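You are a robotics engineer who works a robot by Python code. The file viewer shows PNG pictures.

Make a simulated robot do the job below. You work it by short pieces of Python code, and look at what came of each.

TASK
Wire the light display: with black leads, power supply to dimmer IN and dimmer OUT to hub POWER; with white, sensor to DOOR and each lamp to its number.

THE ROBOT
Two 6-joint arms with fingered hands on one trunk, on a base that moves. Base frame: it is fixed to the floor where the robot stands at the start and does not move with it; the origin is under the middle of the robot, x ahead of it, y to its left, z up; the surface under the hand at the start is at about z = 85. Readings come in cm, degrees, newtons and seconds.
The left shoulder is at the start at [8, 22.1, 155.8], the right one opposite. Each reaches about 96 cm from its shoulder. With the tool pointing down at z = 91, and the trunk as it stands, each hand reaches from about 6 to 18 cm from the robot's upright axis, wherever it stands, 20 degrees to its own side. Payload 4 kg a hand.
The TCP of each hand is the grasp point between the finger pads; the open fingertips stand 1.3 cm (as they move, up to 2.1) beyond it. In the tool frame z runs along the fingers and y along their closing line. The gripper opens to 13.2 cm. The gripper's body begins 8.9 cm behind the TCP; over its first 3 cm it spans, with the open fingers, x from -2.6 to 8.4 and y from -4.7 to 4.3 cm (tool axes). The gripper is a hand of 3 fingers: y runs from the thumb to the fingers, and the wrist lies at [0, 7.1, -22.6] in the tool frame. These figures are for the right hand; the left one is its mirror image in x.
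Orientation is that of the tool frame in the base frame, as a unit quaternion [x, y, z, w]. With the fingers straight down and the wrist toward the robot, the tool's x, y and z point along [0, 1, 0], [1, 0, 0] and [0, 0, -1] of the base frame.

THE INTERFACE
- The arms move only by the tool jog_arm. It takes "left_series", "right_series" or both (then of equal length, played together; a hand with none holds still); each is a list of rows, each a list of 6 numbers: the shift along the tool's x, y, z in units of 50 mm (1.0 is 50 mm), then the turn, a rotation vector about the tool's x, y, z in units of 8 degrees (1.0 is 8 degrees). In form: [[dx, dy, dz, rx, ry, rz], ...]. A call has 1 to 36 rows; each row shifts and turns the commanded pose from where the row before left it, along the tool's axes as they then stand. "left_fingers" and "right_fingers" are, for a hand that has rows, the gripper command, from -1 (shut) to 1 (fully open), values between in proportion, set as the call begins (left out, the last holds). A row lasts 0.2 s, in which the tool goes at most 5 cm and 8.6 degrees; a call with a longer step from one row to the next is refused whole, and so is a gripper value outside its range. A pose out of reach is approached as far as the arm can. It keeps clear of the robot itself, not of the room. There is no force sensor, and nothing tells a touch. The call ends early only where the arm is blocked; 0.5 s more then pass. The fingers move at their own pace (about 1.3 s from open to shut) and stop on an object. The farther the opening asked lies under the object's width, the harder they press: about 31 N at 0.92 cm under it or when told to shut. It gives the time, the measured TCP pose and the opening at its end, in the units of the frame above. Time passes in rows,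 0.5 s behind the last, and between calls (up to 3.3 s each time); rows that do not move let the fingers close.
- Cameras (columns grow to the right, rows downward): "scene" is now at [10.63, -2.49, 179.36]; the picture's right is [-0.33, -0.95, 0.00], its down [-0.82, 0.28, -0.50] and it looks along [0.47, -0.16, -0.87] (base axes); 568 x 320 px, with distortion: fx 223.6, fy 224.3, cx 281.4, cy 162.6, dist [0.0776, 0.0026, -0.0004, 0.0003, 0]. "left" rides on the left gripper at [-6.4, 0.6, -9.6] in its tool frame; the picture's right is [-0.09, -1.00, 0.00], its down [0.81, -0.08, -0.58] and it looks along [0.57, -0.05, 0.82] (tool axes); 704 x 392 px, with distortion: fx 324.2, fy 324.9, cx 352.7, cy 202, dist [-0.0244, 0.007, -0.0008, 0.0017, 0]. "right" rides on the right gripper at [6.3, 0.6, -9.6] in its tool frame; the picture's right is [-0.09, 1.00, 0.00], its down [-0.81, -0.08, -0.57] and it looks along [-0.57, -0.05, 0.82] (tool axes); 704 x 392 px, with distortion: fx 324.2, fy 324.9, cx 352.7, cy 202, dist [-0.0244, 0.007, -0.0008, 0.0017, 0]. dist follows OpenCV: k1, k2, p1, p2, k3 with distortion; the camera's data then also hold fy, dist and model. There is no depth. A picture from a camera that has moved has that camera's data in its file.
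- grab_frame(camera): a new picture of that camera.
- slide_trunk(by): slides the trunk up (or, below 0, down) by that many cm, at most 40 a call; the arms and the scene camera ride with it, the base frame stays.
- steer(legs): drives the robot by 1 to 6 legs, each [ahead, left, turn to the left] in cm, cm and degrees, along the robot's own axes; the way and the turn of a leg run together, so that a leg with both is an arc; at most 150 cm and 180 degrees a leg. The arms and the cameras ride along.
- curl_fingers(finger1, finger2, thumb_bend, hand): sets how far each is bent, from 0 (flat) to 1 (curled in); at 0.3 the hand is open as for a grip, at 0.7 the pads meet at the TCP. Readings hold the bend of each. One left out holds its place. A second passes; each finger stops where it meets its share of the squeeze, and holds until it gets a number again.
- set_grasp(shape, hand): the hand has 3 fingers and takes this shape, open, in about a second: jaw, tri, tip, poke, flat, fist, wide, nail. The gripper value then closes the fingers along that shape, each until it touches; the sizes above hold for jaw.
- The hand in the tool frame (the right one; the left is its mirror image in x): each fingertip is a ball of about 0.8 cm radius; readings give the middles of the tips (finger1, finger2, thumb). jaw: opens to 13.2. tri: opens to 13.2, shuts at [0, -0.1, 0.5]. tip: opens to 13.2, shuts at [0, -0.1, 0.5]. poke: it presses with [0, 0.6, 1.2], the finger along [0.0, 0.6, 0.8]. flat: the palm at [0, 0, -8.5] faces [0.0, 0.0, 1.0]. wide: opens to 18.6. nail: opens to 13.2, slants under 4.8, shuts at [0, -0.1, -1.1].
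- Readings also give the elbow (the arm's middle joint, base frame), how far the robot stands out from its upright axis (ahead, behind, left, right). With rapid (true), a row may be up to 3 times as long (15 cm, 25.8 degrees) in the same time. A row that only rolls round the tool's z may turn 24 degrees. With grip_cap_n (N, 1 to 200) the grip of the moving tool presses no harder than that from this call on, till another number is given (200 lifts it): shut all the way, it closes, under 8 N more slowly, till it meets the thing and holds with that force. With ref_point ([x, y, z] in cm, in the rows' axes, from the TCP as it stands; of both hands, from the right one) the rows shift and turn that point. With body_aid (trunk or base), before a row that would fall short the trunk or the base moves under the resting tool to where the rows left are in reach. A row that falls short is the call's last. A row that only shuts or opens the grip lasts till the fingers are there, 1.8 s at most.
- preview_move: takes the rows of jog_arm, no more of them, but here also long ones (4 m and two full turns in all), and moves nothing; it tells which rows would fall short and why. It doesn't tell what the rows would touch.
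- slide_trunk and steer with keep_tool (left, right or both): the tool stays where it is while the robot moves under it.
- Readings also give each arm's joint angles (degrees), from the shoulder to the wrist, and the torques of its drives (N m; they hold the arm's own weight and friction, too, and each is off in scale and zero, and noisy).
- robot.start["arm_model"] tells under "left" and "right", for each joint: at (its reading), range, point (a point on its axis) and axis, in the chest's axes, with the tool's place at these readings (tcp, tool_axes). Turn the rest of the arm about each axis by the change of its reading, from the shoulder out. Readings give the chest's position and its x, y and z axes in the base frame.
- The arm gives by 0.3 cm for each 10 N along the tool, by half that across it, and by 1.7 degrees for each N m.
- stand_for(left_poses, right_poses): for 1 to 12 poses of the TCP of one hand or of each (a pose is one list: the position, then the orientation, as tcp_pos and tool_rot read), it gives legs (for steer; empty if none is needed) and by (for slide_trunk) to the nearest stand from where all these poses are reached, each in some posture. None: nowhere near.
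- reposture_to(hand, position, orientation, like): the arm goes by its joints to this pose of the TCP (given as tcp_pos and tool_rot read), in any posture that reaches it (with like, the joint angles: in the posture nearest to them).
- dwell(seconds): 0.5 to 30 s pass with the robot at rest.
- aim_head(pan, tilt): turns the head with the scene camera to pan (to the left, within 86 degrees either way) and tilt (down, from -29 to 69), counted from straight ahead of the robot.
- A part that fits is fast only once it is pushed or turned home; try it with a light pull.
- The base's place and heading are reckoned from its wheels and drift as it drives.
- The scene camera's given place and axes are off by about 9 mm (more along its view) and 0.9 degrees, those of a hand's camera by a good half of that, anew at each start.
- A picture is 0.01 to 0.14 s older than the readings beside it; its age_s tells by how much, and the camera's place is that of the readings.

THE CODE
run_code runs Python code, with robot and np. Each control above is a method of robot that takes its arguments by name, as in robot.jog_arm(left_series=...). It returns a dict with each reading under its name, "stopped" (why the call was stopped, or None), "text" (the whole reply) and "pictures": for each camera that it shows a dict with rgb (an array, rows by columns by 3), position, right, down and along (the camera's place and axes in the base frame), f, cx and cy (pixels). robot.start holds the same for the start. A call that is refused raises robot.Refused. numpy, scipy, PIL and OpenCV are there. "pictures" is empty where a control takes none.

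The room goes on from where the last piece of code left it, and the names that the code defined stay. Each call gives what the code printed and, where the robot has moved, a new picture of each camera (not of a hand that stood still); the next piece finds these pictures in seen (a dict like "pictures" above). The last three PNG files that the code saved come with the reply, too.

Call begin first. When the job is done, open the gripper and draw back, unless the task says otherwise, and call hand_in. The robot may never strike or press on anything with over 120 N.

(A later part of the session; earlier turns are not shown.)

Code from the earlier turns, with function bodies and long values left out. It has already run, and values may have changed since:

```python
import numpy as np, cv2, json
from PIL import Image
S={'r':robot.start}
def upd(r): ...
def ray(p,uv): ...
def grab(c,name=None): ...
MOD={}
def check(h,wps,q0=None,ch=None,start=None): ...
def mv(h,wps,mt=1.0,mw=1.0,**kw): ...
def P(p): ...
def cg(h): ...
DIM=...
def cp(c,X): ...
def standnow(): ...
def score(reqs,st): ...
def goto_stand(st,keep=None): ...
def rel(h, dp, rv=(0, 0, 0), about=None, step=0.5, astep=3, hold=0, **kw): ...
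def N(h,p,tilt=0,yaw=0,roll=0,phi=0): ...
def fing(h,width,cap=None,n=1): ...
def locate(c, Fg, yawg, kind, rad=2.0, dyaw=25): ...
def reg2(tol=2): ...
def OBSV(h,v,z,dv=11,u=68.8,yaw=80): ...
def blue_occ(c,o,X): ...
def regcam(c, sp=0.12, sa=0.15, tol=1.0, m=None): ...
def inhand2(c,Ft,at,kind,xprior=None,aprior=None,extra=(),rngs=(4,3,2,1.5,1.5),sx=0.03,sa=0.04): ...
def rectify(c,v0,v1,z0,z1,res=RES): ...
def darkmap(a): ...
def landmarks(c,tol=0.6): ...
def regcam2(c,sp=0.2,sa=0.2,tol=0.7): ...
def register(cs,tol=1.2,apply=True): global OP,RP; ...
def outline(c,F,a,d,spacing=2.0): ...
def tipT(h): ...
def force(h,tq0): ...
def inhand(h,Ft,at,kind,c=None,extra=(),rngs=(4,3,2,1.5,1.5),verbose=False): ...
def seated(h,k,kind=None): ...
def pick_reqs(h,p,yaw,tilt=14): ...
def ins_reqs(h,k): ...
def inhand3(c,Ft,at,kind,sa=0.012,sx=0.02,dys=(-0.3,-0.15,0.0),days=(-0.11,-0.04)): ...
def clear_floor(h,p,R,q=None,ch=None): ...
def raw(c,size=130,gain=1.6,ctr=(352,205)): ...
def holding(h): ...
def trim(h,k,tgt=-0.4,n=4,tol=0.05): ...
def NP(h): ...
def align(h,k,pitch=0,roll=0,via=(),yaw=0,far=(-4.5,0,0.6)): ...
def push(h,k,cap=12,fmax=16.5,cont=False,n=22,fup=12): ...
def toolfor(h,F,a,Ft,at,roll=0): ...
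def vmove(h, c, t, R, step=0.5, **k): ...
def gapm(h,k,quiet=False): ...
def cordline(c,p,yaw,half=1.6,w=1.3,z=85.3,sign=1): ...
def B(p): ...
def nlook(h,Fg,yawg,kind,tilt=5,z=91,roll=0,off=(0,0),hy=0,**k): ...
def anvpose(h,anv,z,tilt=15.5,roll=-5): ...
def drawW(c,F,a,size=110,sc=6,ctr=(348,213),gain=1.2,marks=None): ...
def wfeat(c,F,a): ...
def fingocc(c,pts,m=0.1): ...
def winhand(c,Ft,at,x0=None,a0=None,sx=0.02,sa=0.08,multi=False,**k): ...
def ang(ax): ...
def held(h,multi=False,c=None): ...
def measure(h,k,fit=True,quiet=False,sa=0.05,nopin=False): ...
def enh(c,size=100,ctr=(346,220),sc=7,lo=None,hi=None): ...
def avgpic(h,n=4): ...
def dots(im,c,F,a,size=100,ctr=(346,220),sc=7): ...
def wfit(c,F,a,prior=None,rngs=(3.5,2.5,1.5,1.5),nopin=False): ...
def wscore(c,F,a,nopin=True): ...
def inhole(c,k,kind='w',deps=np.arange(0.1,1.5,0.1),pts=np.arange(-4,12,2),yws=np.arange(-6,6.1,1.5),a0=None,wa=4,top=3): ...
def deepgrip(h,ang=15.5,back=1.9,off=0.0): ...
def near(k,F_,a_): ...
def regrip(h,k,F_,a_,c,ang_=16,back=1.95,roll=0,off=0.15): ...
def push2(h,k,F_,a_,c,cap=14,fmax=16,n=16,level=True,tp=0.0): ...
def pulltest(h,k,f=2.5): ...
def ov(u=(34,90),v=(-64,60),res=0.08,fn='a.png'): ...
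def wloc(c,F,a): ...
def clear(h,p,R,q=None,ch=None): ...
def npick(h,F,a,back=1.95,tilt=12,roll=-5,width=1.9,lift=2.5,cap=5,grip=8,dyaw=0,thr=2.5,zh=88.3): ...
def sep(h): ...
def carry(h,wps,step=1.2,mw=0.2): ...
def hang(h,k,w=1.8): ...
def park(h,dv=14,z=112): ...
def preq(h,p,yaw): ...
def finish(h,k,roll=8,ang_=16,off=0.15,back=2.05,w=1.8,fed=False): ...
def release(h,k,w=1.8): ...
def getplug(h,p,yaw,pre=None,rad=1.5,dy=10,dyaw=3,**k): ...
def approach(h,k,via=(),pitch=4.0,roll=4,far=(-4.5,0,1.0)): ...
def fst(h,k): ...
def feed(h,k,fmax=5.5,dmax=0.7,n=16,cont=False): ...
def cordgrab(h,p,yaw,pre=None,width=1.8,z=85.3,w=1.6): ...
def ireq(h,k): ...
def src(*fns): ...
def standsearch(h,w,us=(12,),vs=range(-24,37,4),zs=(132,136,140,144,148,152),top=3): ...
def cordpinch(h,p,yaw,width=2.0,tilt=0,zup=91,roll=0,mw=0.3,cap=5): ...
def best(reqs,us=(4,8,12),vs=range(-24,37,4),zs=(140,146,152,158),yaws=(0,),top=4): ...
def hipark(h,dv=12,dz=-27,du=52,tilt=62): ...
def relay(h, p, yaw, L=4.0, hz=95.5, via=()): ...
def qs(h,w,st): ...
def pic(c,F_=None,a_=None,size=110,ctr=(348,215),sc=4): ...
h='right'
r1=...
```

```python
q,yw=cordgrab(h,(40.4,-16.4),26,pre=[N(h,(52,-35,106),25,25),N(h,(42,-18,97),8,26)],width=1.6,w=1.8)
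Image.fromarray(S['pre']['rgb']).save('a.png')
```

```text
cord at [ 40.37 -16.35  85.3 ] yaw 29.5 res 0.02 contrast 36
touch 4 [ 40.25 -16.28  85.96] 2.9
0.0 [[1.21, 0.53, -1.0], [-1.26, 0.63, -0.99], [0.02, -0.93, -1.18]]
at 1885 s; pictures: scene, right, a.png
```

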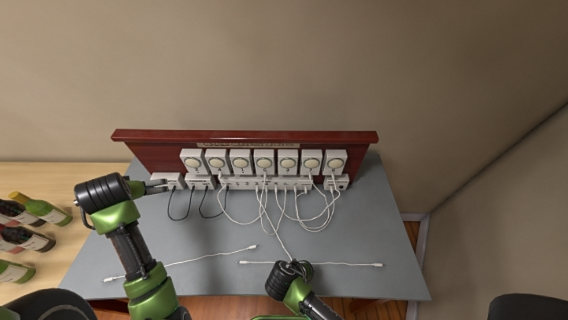

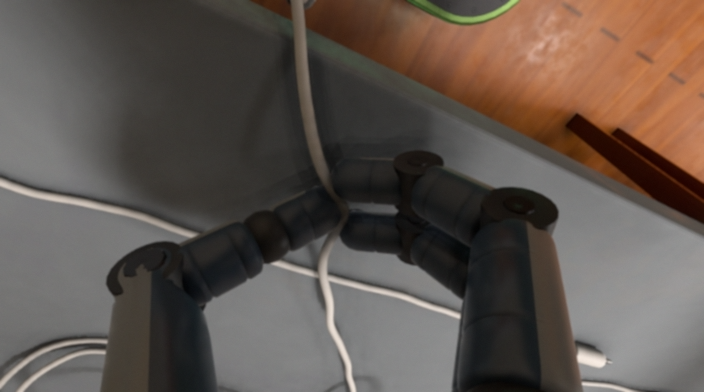

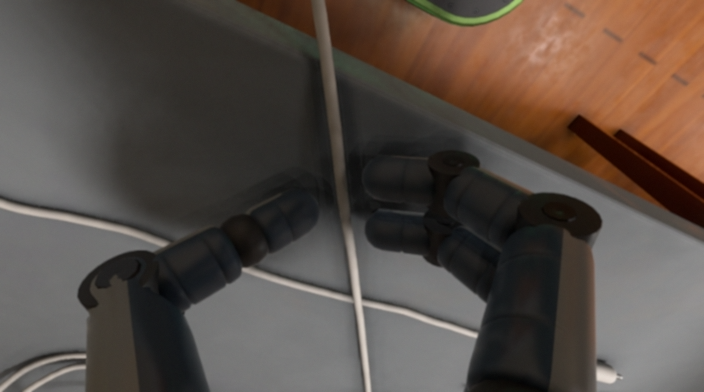

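```python
fing(h,0,cap=10)
wps=[N(h,(42.5,-15.3,94),6,30),N(h,(45,-15,100),9,38),N(h,(52.5,-24,100),8,62)]; print(check(h,wps))
mv(h,wps,step=1.0,quiet=True); c=cg(h); Image.fromarray(c['rgb']).save('a.png')
wps=[N(h,(52.8,-24.5,96),6,65),N(h,(53,-21,90.5),4,76),N(h,(53,-17.5,87),3,82)]; print(check(h,wps))
mv(h,wps,step=0.9,quiet=True,mt=0.4)
```

```text
{'margin': 11.4, 'jump': 11.9, 'err': 0.0, 'minq6': 73, 'table': 3.61, 'wall': 19.55, 'q': array([ -19.7,  -15.8,    0. ,  121.3,  -24.8,  -73.2, -129.1])}
{'margin': 29.1, 'jump': 4.4, 'err': 0.0, 'minq6': 53, 'table': 1.14, 'wall': 18.95, 'q': array([ -29.2,  -10.5,    0. ,   95.2,  -26.4,  -52.9, -131.6])}
at 1897 s; pictures: scene, right, a.png
```

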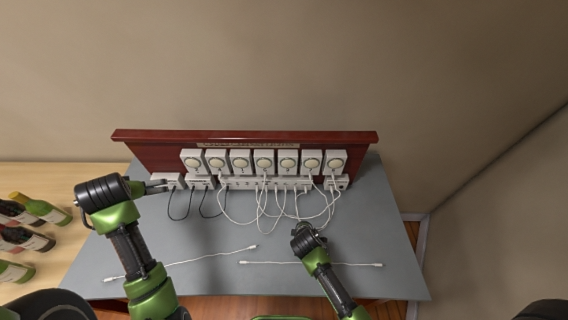

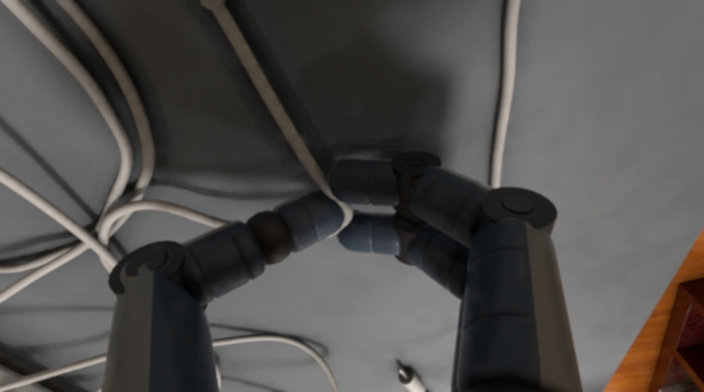

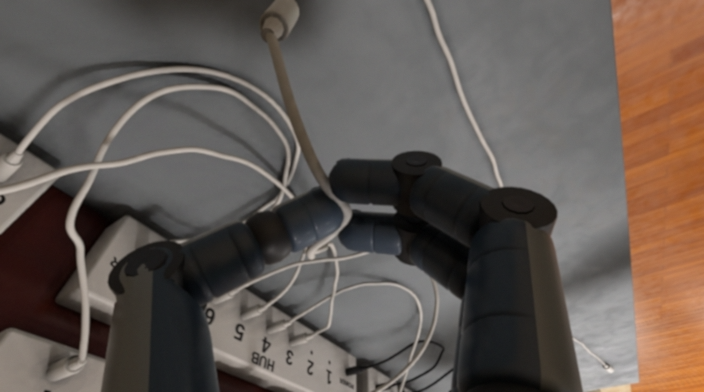

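```python
rel(h,(0,0,-0.5)); fing(h,2.2,cap=30); rel(h,(0,0,8),step=1.5); c=cg(h); Image.fromarray(c['rgb']).save('b.png')
mv(h,[N(h,(53,-35,106),25,40)],quiet=True); park(h,dv=18,z=112); ov(u=(38,84),v=(-50,20),res=0.05)
```

```text
at 1905 s; pictures: scene, right, b.png, a.png
```

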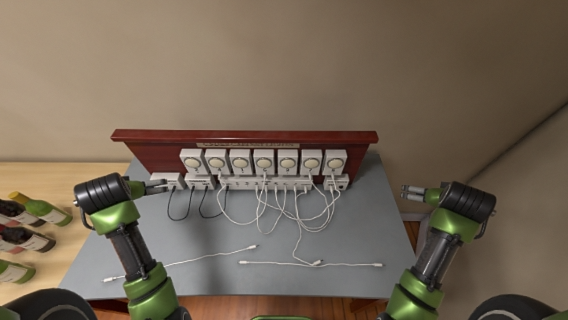

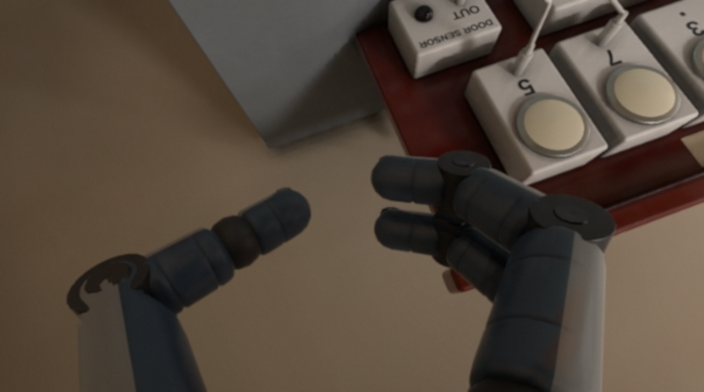

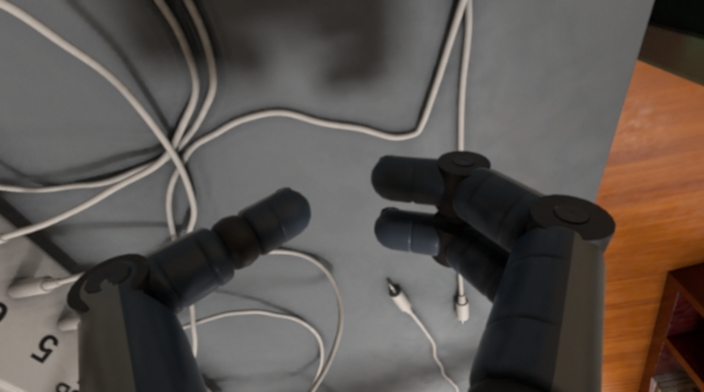

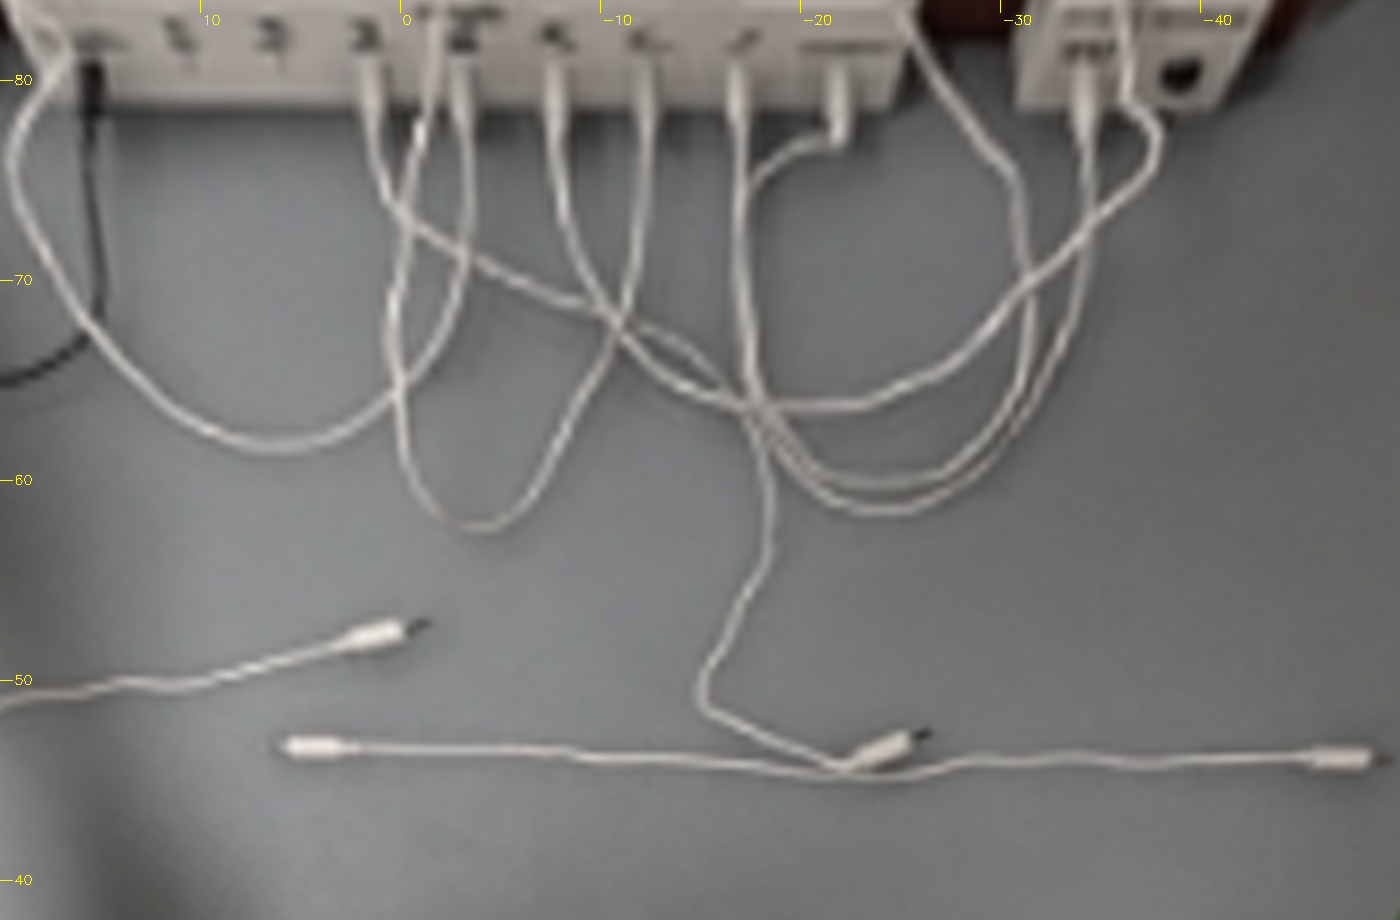

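```python
h='right'
mv(h,[N(h,(55,-48,100),12,10)],quiet=True)
FS={}
for shp,wd in (('nail',0.7),('jaw',1.2),('tip',1.2)):
    if S['r'][h+'_shape']!=shp: upd(robot.set_grasp(shape=shp,hand=h))
    fing(h,wd,cap=30,n=3); FS[shp]=cg(h); print(shp,S['r'][h+'_fingertips'],S['r'][h+'_width'])
def grid(c,x,box=(60,120,660,392),sc=2.2):
    im=cv2.resize((np.clip((c['rgb'][box[1]:box[3],box[0]:box[2]]/255.)**0.6,0,1)*255).astype(np.uint8),None,fx=sc,fy=sc,interpolation=cv2.INTER_CUBIC)
    for ys,xx in ((np.arange(0,8.1,1),x),(np.arange(-8,0.1,1),0)):
      for y in ys:
        for z in np.arange(-7,1.1,1):
            u=(cp(c,c['t']+c['R']@np.array([xx,y,z]))[0]-box[:2]+.5)*sc
            cv2.circle(im,tuple(u.astype(int).tolist()),3 if (y%4==0 or z%4==0) else 2,(255,255,0) if z==0 or y==0 else ((255,0,0) if (y%4==0 or z%4==0) else (0,255,0)),-1)
    return im
Image.fromarray(np.vstack([grid(FS[s],1.2) for s in FS])).save('a.png')
upd(robot.set_grasp(shape='nail',hand=h)); fing(h,2.3)
```

```text
nail [[1.15, 1.09, -0.97], [-1.15, 1.07, -0.97], [0.02, -1.27, -1.28]] 0.6
jaw [[1.13, 1.33, 0.59], [-1.24, 1.39, 0.48], [0.02, -1.39, 0.37]] 1.07
tip [[1.23, 1.4, 0.52], [-1.29, 1.55, 0.49], [-0.03, -1.51, 0.46]] 1.14
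at 1919 s; pictures: scene, right, a.png
```

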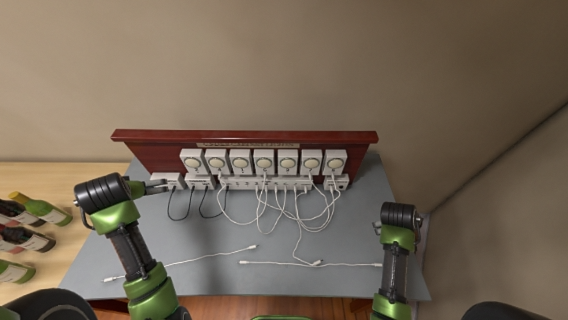

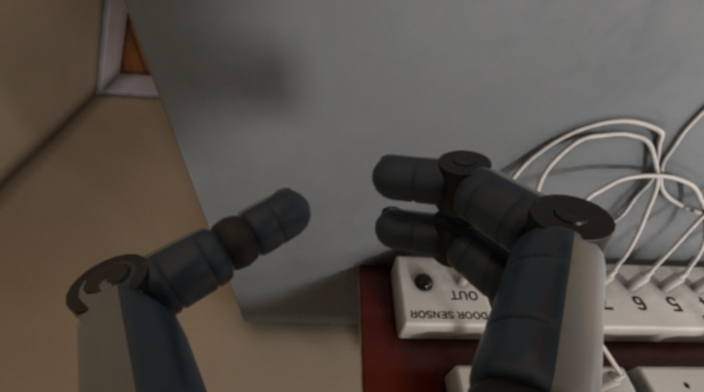

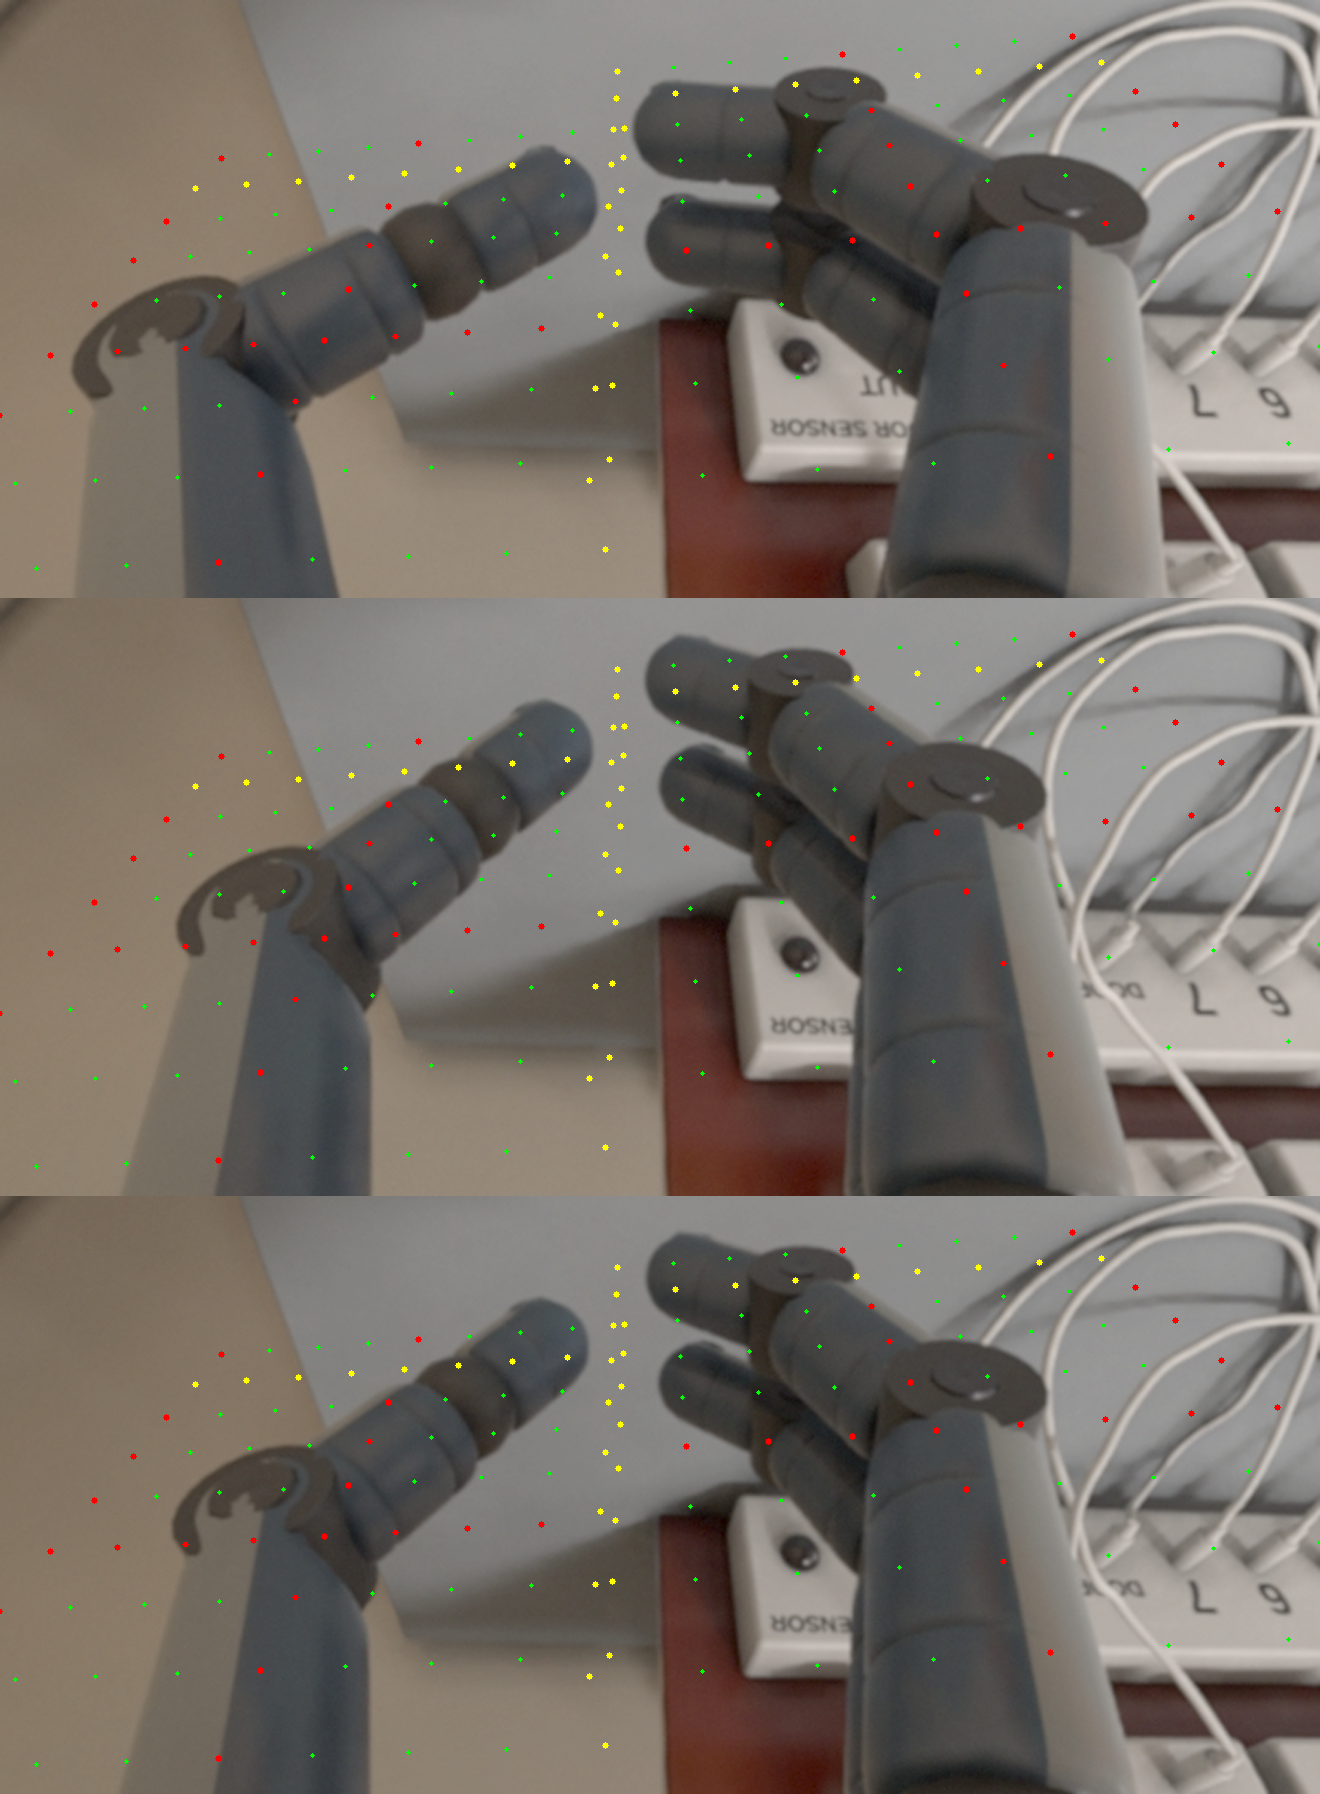

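```python
def onx(c,px,x):
    d=c['R'].T@ray(c,px).ravel(); o=c['R'].T@(c['position']-c['t']); return o+d*(x-o[0])/d[0]
for shp,oy,pts in (('nail',0,[((825,92),2.05),((1055,200),2.35),((432,262),0),((160,325),1.25)]),('jaw',598,[((798,672),2.05),((962,785),2.35),((470,808),0),((258,897),1.25)])):
    print(shp,[onx(FS[shp],(60+p[0]/2.2,120+(p[1]-oy)/2.2),x).round(2) for p,x in pts])
print(DIM)
park('right',dv=18,z=112)
h='left'; print(score(preq(h,(52,1.6),-76),standnow()),score(ireq(h,'H2'),standnow()))
```

```text
nail [array([ 2.05,  3.07, -1.87]), array([ 2.35,  4.71, -4.94]), array([ 0.  , -2.84, -2.53]), array([ 1.25, -5.25, -4.82])]
jaw [array([ 2.05,  2.8 , -1.29]), array([ 2.35,  3.9 , -4.62]), array([ 0.  , -2.5 , -1.28]), array([ 1.25, -4.19, -4.47])]
{'w': {'L': 2.54, 'r': 0.562, 'pl': 1.4, 'pr': 0.175, 'sl': 1.02, 's0': 0.345, 's1': 0.24}, 'b': {'L': 2.54, 'r': 0.567, 'pl': 0.94, 'pr': 0.275, 'sl': 1.02, 's0': 0.38, 's1': 0.26}}
34.79977397001895 29.879337359447348
at 1920 s; pictures: scene, right
```

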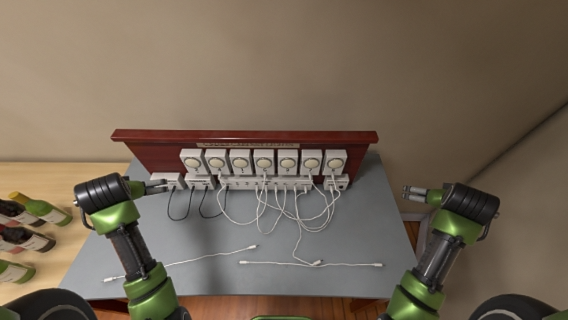

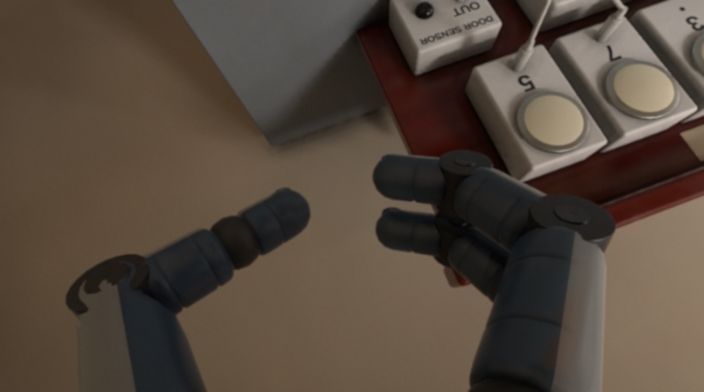

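```python
goto_stand((standnow()[0],standnow()[1],150,0)); register([cg('left')],tol=1.5)
ok=getplug(h,(52.6,-0.2),-73,pre=[N(h,(53,14,104),22,-45),N(h,(51,4,98),9,-70)],back=1.85)
```

```text
stand [ 11.65 -10.49 150.23  -0.01] [52.0, 29.0, 48.7, 50.7]
register n [31] d [-0.    0.03  0.08  0.02] rms 0.18
fit inliers [(87, 108)] bias [0.15] 
located [52.61  0.14 85.67] yaw -75.3 score 0.24
touch 3 [52.2   1.89 86.07] 3.6
pre [ 1.74 -0.09 -0.52] [ 0.99 -0.04  0.12] lifted [ 1.71 -0.33 -0.43] [ 0.99 -0.11  0.13] [(65, 78)] [11, 17, 7, 7, 7, 8, 0, 3, 5] [[-1.16, 1.05, -1.14], [1.19, 1.03, -1.12], [0.01, -1.2, -1.34]]
sep 2.24
at 1933 s; pictures: scene, right, left, a.png
```

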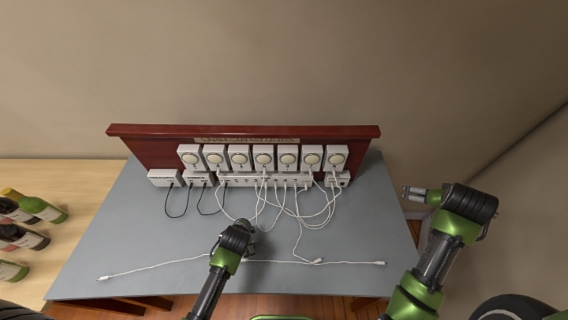

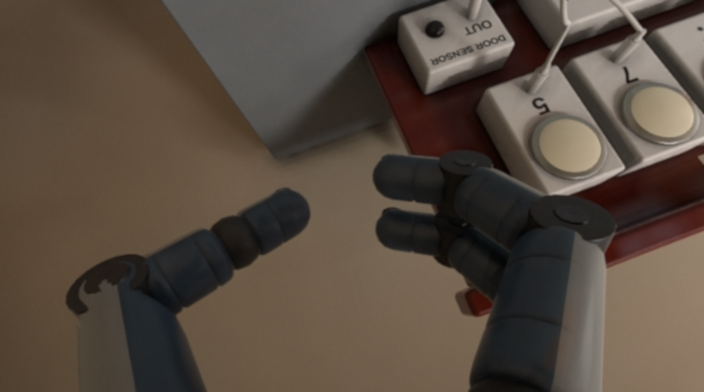

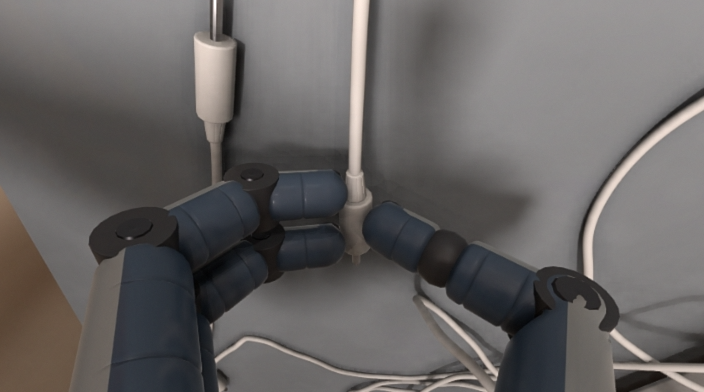

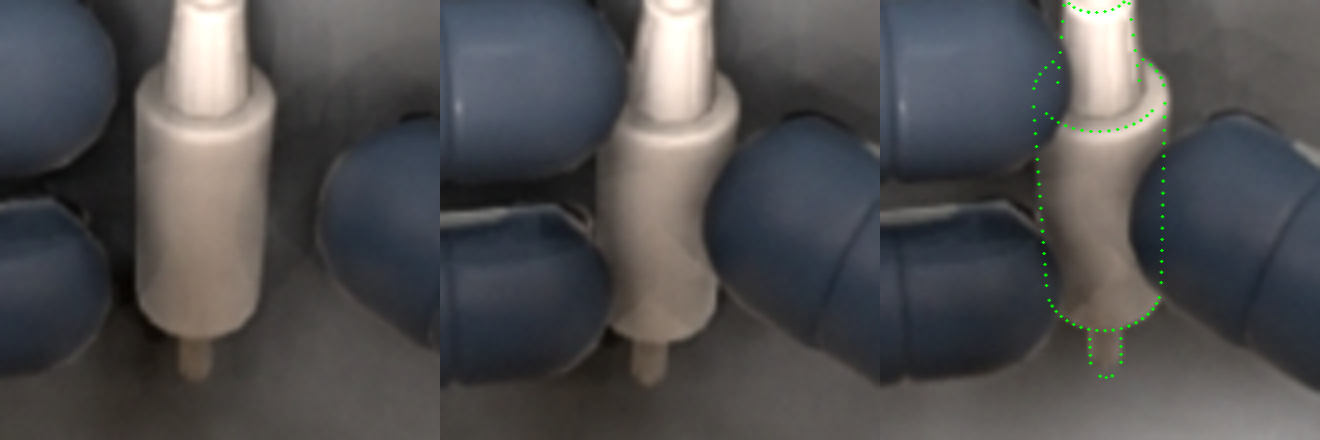

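```python
k='H2'
via=[N(h,(51,-6,90.5),8,-80),N(h,(50.5,-15,92),8,-82),N(h,(51,-6,96),10,-65),N(h,(54,4,96),12,-35),N(h,(63,6.5,95),12,-10,-3)]; print(check(h,via))
carry(h,via,step=1.0); c=regcam2(cg(h)); print(len(c['m']))
```

```text
{'margin': 21.9, 'jump': 5.1, 'err': 0.0, 'minq6': 56, 'table': 2.87, 'wall': 11.47, 'q': array([-14.7,   2.8,   0. ,  99. , -37.9, -93.1, -85.8])}
[0.84]
Traceback (most recent call last):
  File "code318", line 3, in <module>
    carry(h,via,step=1.0); c=regcam2(cg(h)); print(len(c['m']))
    ~~~~~^^^^^^^^^^^^^^^^
  File "code209", line 7, in carry
    if not holding(h): print(s); raise RuntimeError('plug lost')
                                 ^^^^^^^^^^^^^^^^^^^^^^^^^^^^^^^
RuntimeError: plug lost
at 1936 s; pictures: scene, left
```

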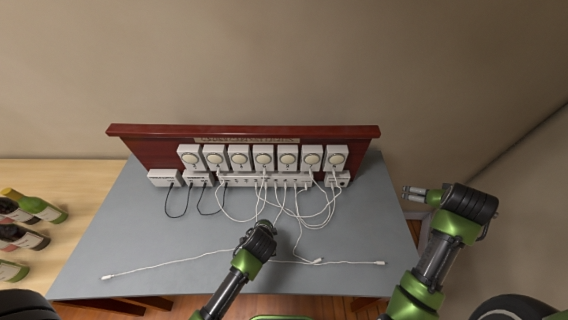

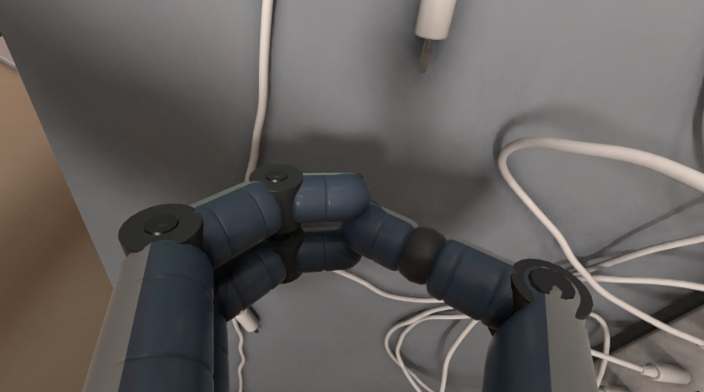

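```python
fing(h,2.3,cap=30); mv(h,[N(h,(52,4,94),5,-77)],quiet=True); c=cg(h)
F,a=locate(c,(53.3,-2.5),-82,'w',rad=2.0,dyaw=15); print(S['fit']); p=P(F-a*7.3); q,yw=cordline(c,p,-78,w=1.6)
```

```text
fit inliers [(67, 84)] bias [0.18] 
located [52.43 -0.67 85.67] yaw -80.0 score 0.24
[(67, 84)]
cord at [51.08  6.5  85.3 ] yaw -78.0 res 0.00 contrast 64
at 1940 s; pictures: scene, left
```

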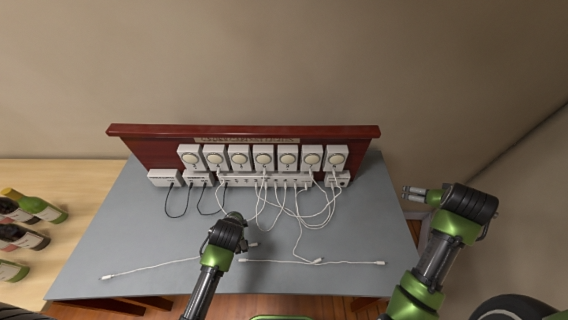

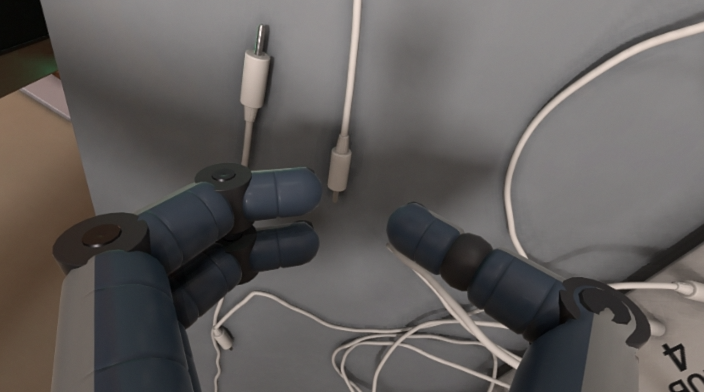

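```python
cordpinch(h,q,yw,width=1.6,tilt=2,zup=90); fing(h,0,cap=10)
wps=[N(h,(51,3,95.5),4,-78),N(h,(50.5,-12,96),6,-82)]; mv(h,wps,step=1.0,quiet=True); c=cg(h); Image.fromarray(c['rgb']).save('b.png'); ov(u=(34,84),v=(-30,58),res=0.07)
```

```text
touch 4 [51.16  6.52 86.03] 2.9
0.01 [[-1.22, 0.36, -1.02], [1.15, 0.45, -0.97], [-0.02, -0.65, -1.08]]
at 1954 s; pictures: scene, left, b.png, a.png
```

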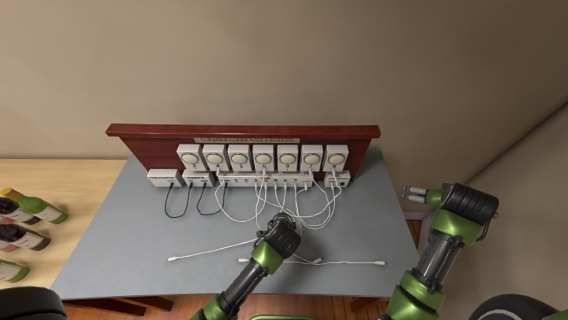

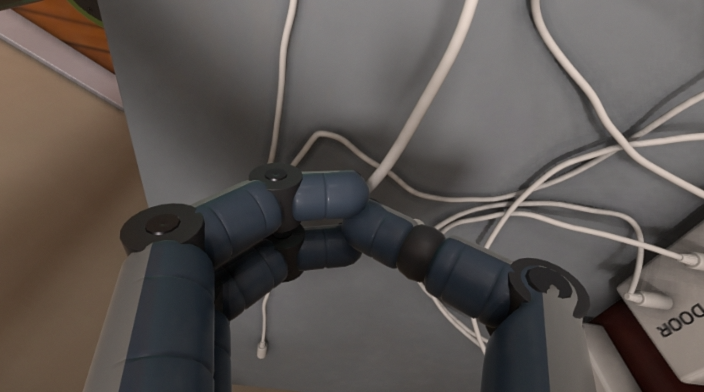

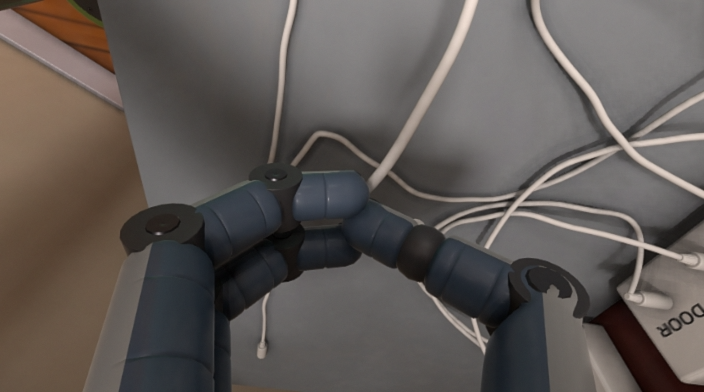

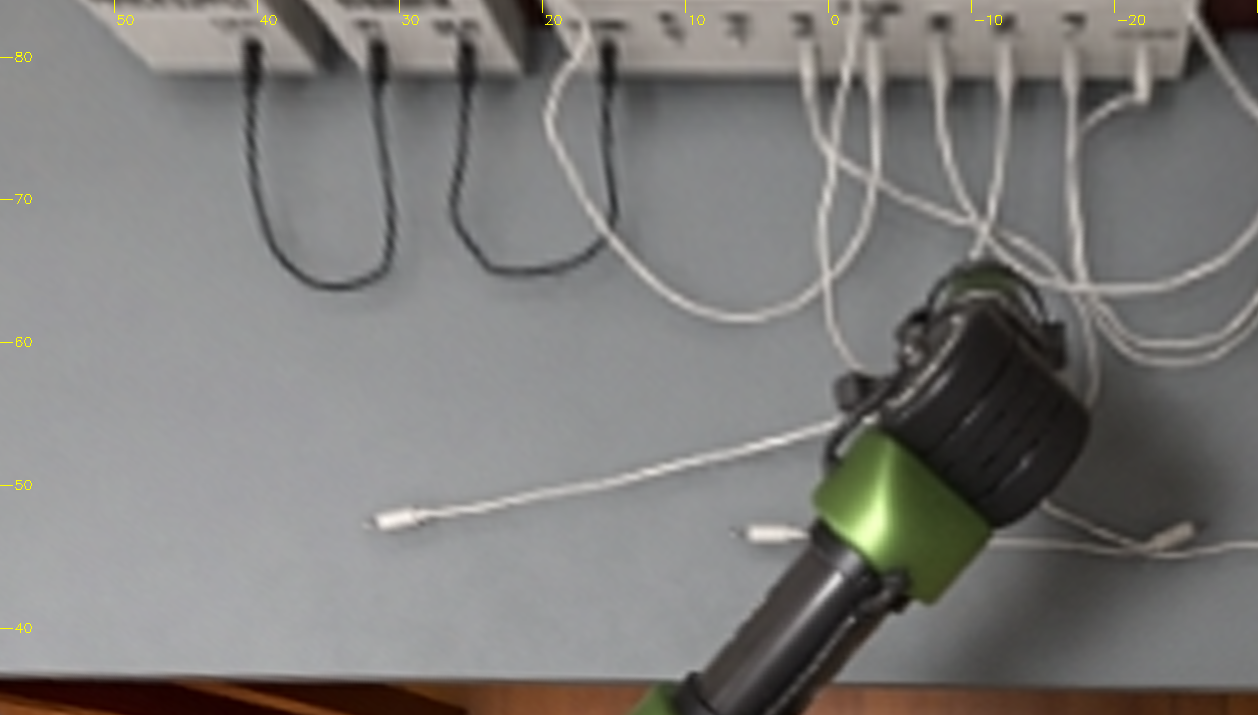

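```python
wps=[N(h,(52,-2,98),6,-62),N(h,(58,6,98),7,-35),N(h,(67.5,7.7,96.5),8,-10),N(h,(68.5,7.7,91),7,-6),N(h,(65.8,8,87.3),4,-6)]; print(check(h,wps))
mv(h,wps,step=1.0,quiet=True,mt=0.4); c=cg(h); Image.fromarray(c['rgb']).save('b.png')
rel(h,(0,0,-0.5)); fing(h,1.6,cap=30); rel(h,(0,0,5),step=1.5)
mv(h,[N(h,(69,7.5,92.5),7,-6)],quiet=True,fing=-1+2.0/6.6); c=regcam2(cg(h))
```

```text
{'margin': 19.8, 'jump': 6.8, 'err': 0.0, 'minq6': 76, 'table': 1.32, 'wall': 5.73, 'q': array([-13.3,  12.5,   0. ,  74.1, -40.1, -89.2, -79.8])}
at 1969 s; pictures: scene, left, b.png
```

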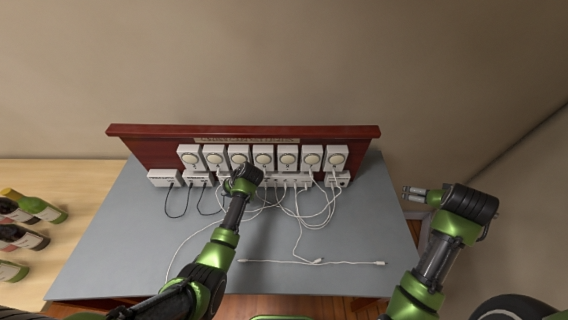

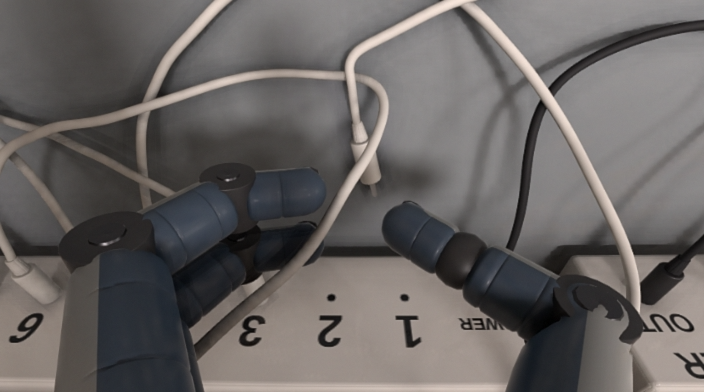

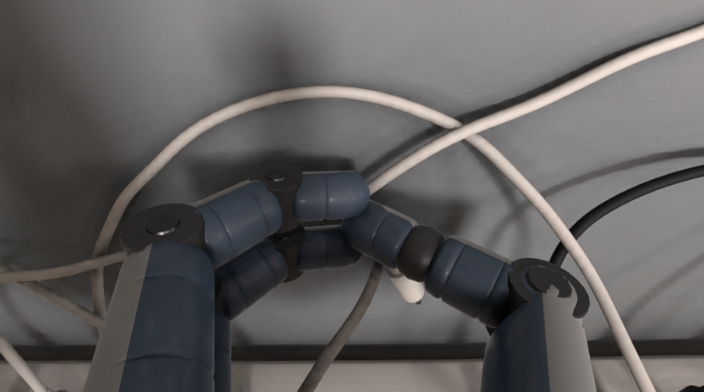

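```python
c1=c; rel(h,(0,-1.5,0),step=0.5); c2=regcam2(cg(h))
g=lambda c: cv2.resize((np.clip((c['rgb']/255.)**0.7,0,1)*255).astype(np.uint8),None,fx=1.8,fy=1.8,interpolation=cv2.INTER_CUBIC)
Image.fromarray(np.vstack([g(c1),g(c2)])).save('a.png')
p=grab('scene'); Image.fromarray(p['rgb'][150:310,150:350]).resize((1200,960),Image.LANCZOS).save('b.png')
```

```text
at 1970 s; pictures: scene, left, a.png, b.png
```

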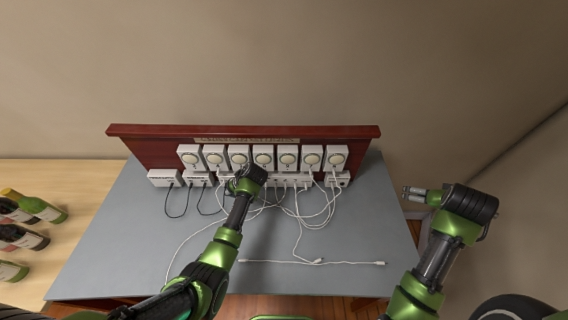

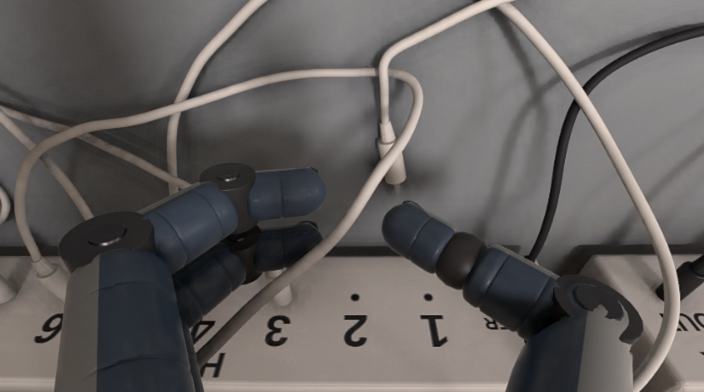

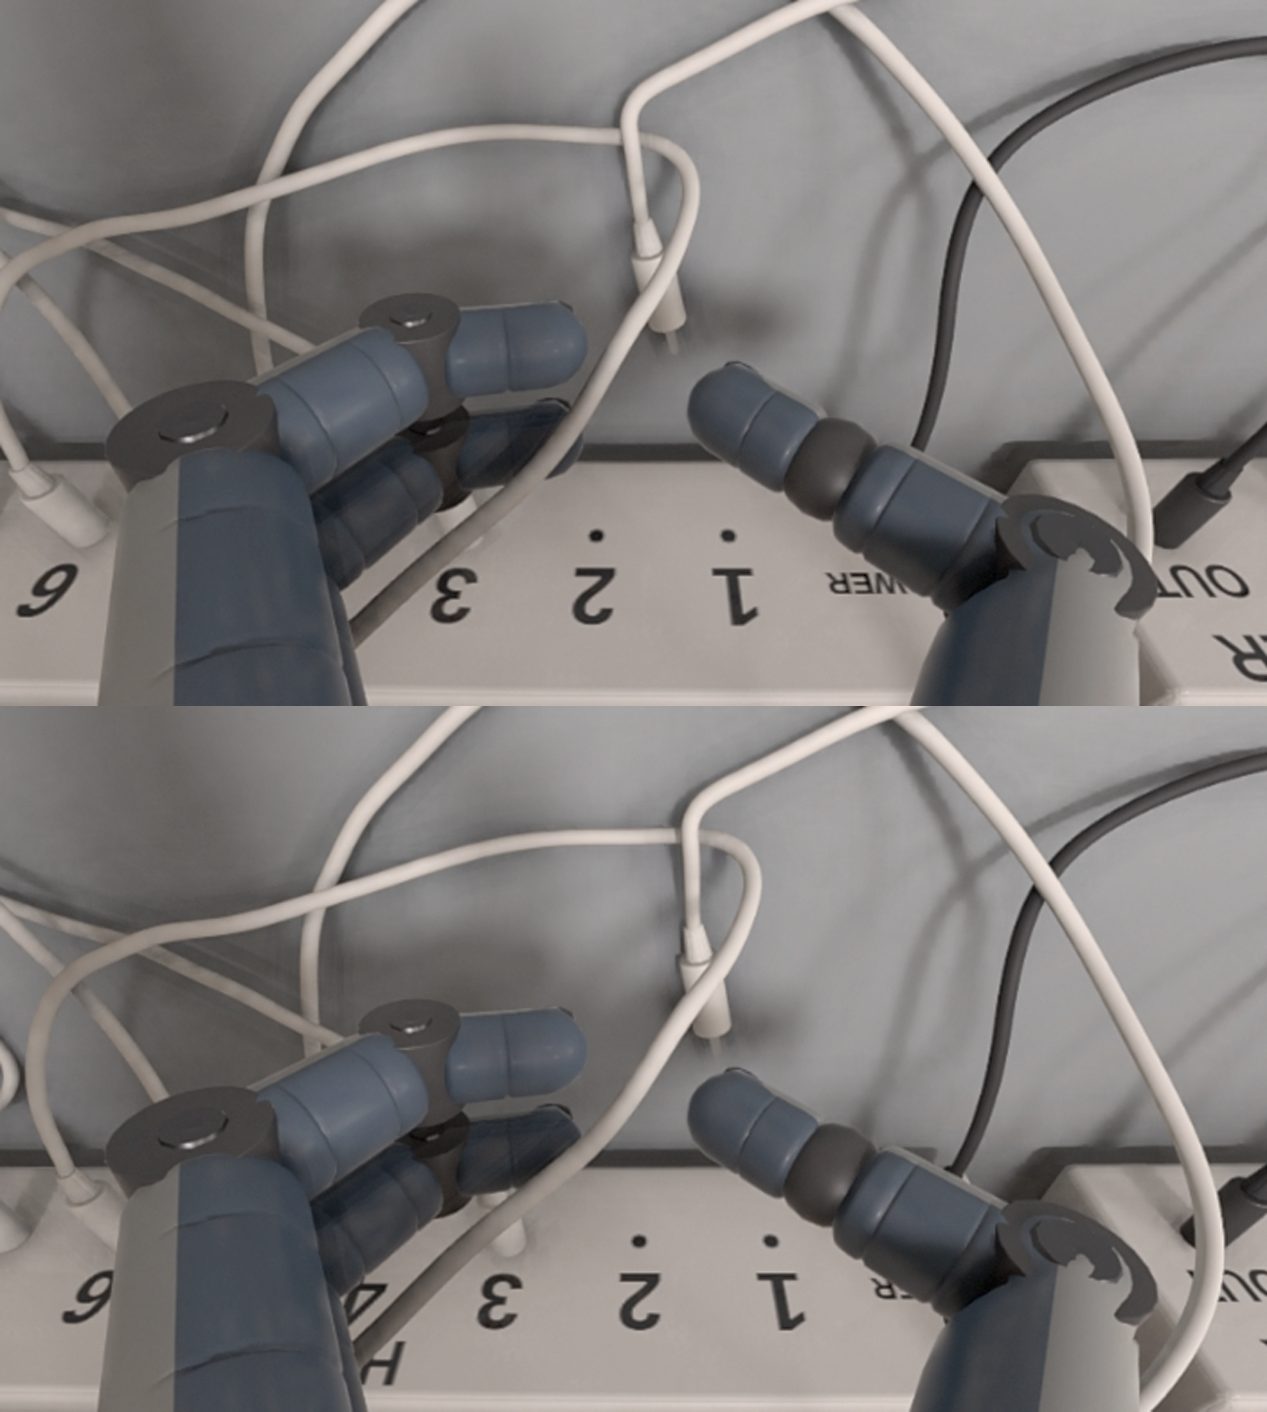

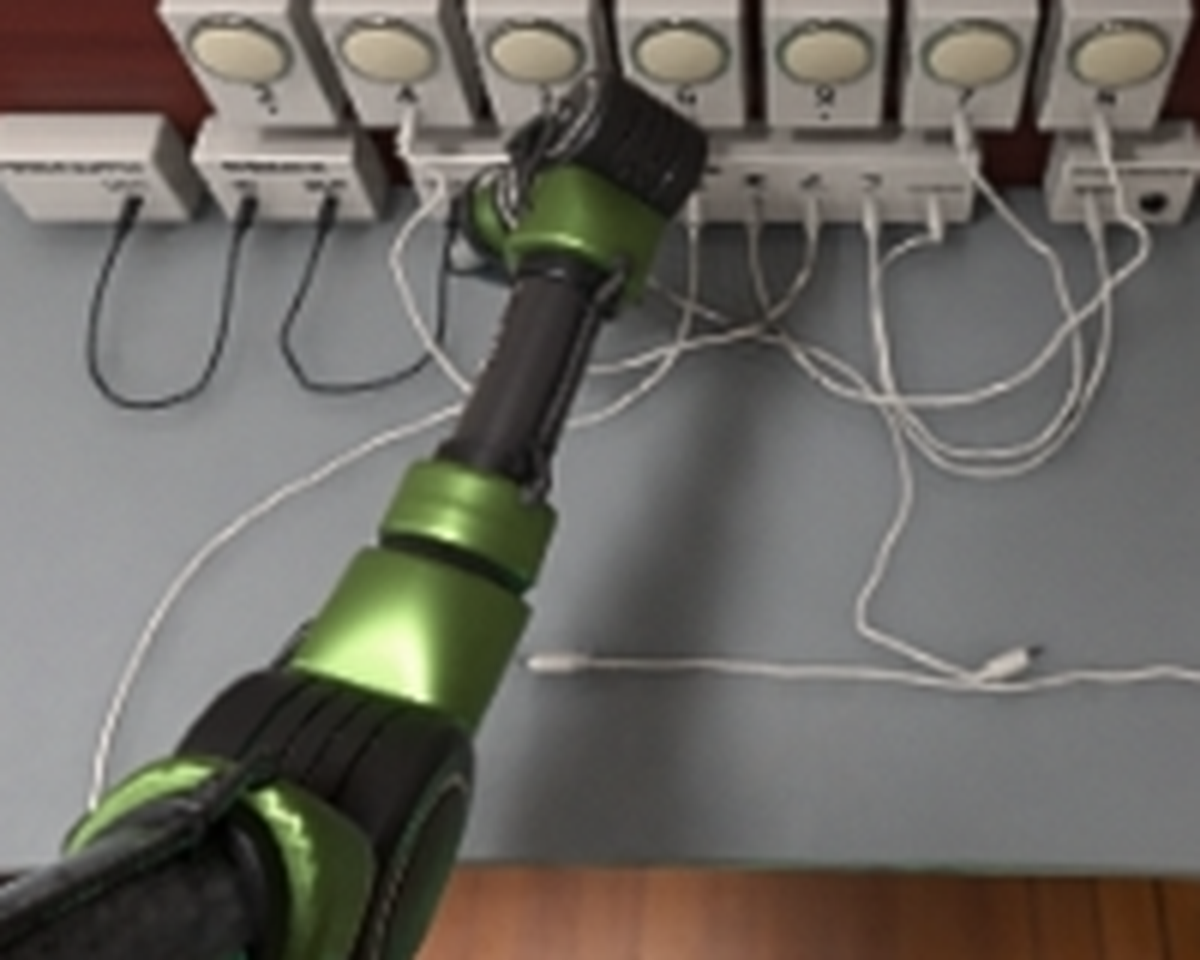

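```python
rel(h,(-4,-0.3,0.3),step=0.7); c1=cg(h); rel(h,(-4,0,2),step=0.8); c2=cg(h)
Image.fromarray(np.vstack([g(c1),g(c2)])).save('a.png')
```

```text
at 1973 s; pictures: scene, left, a.png
```

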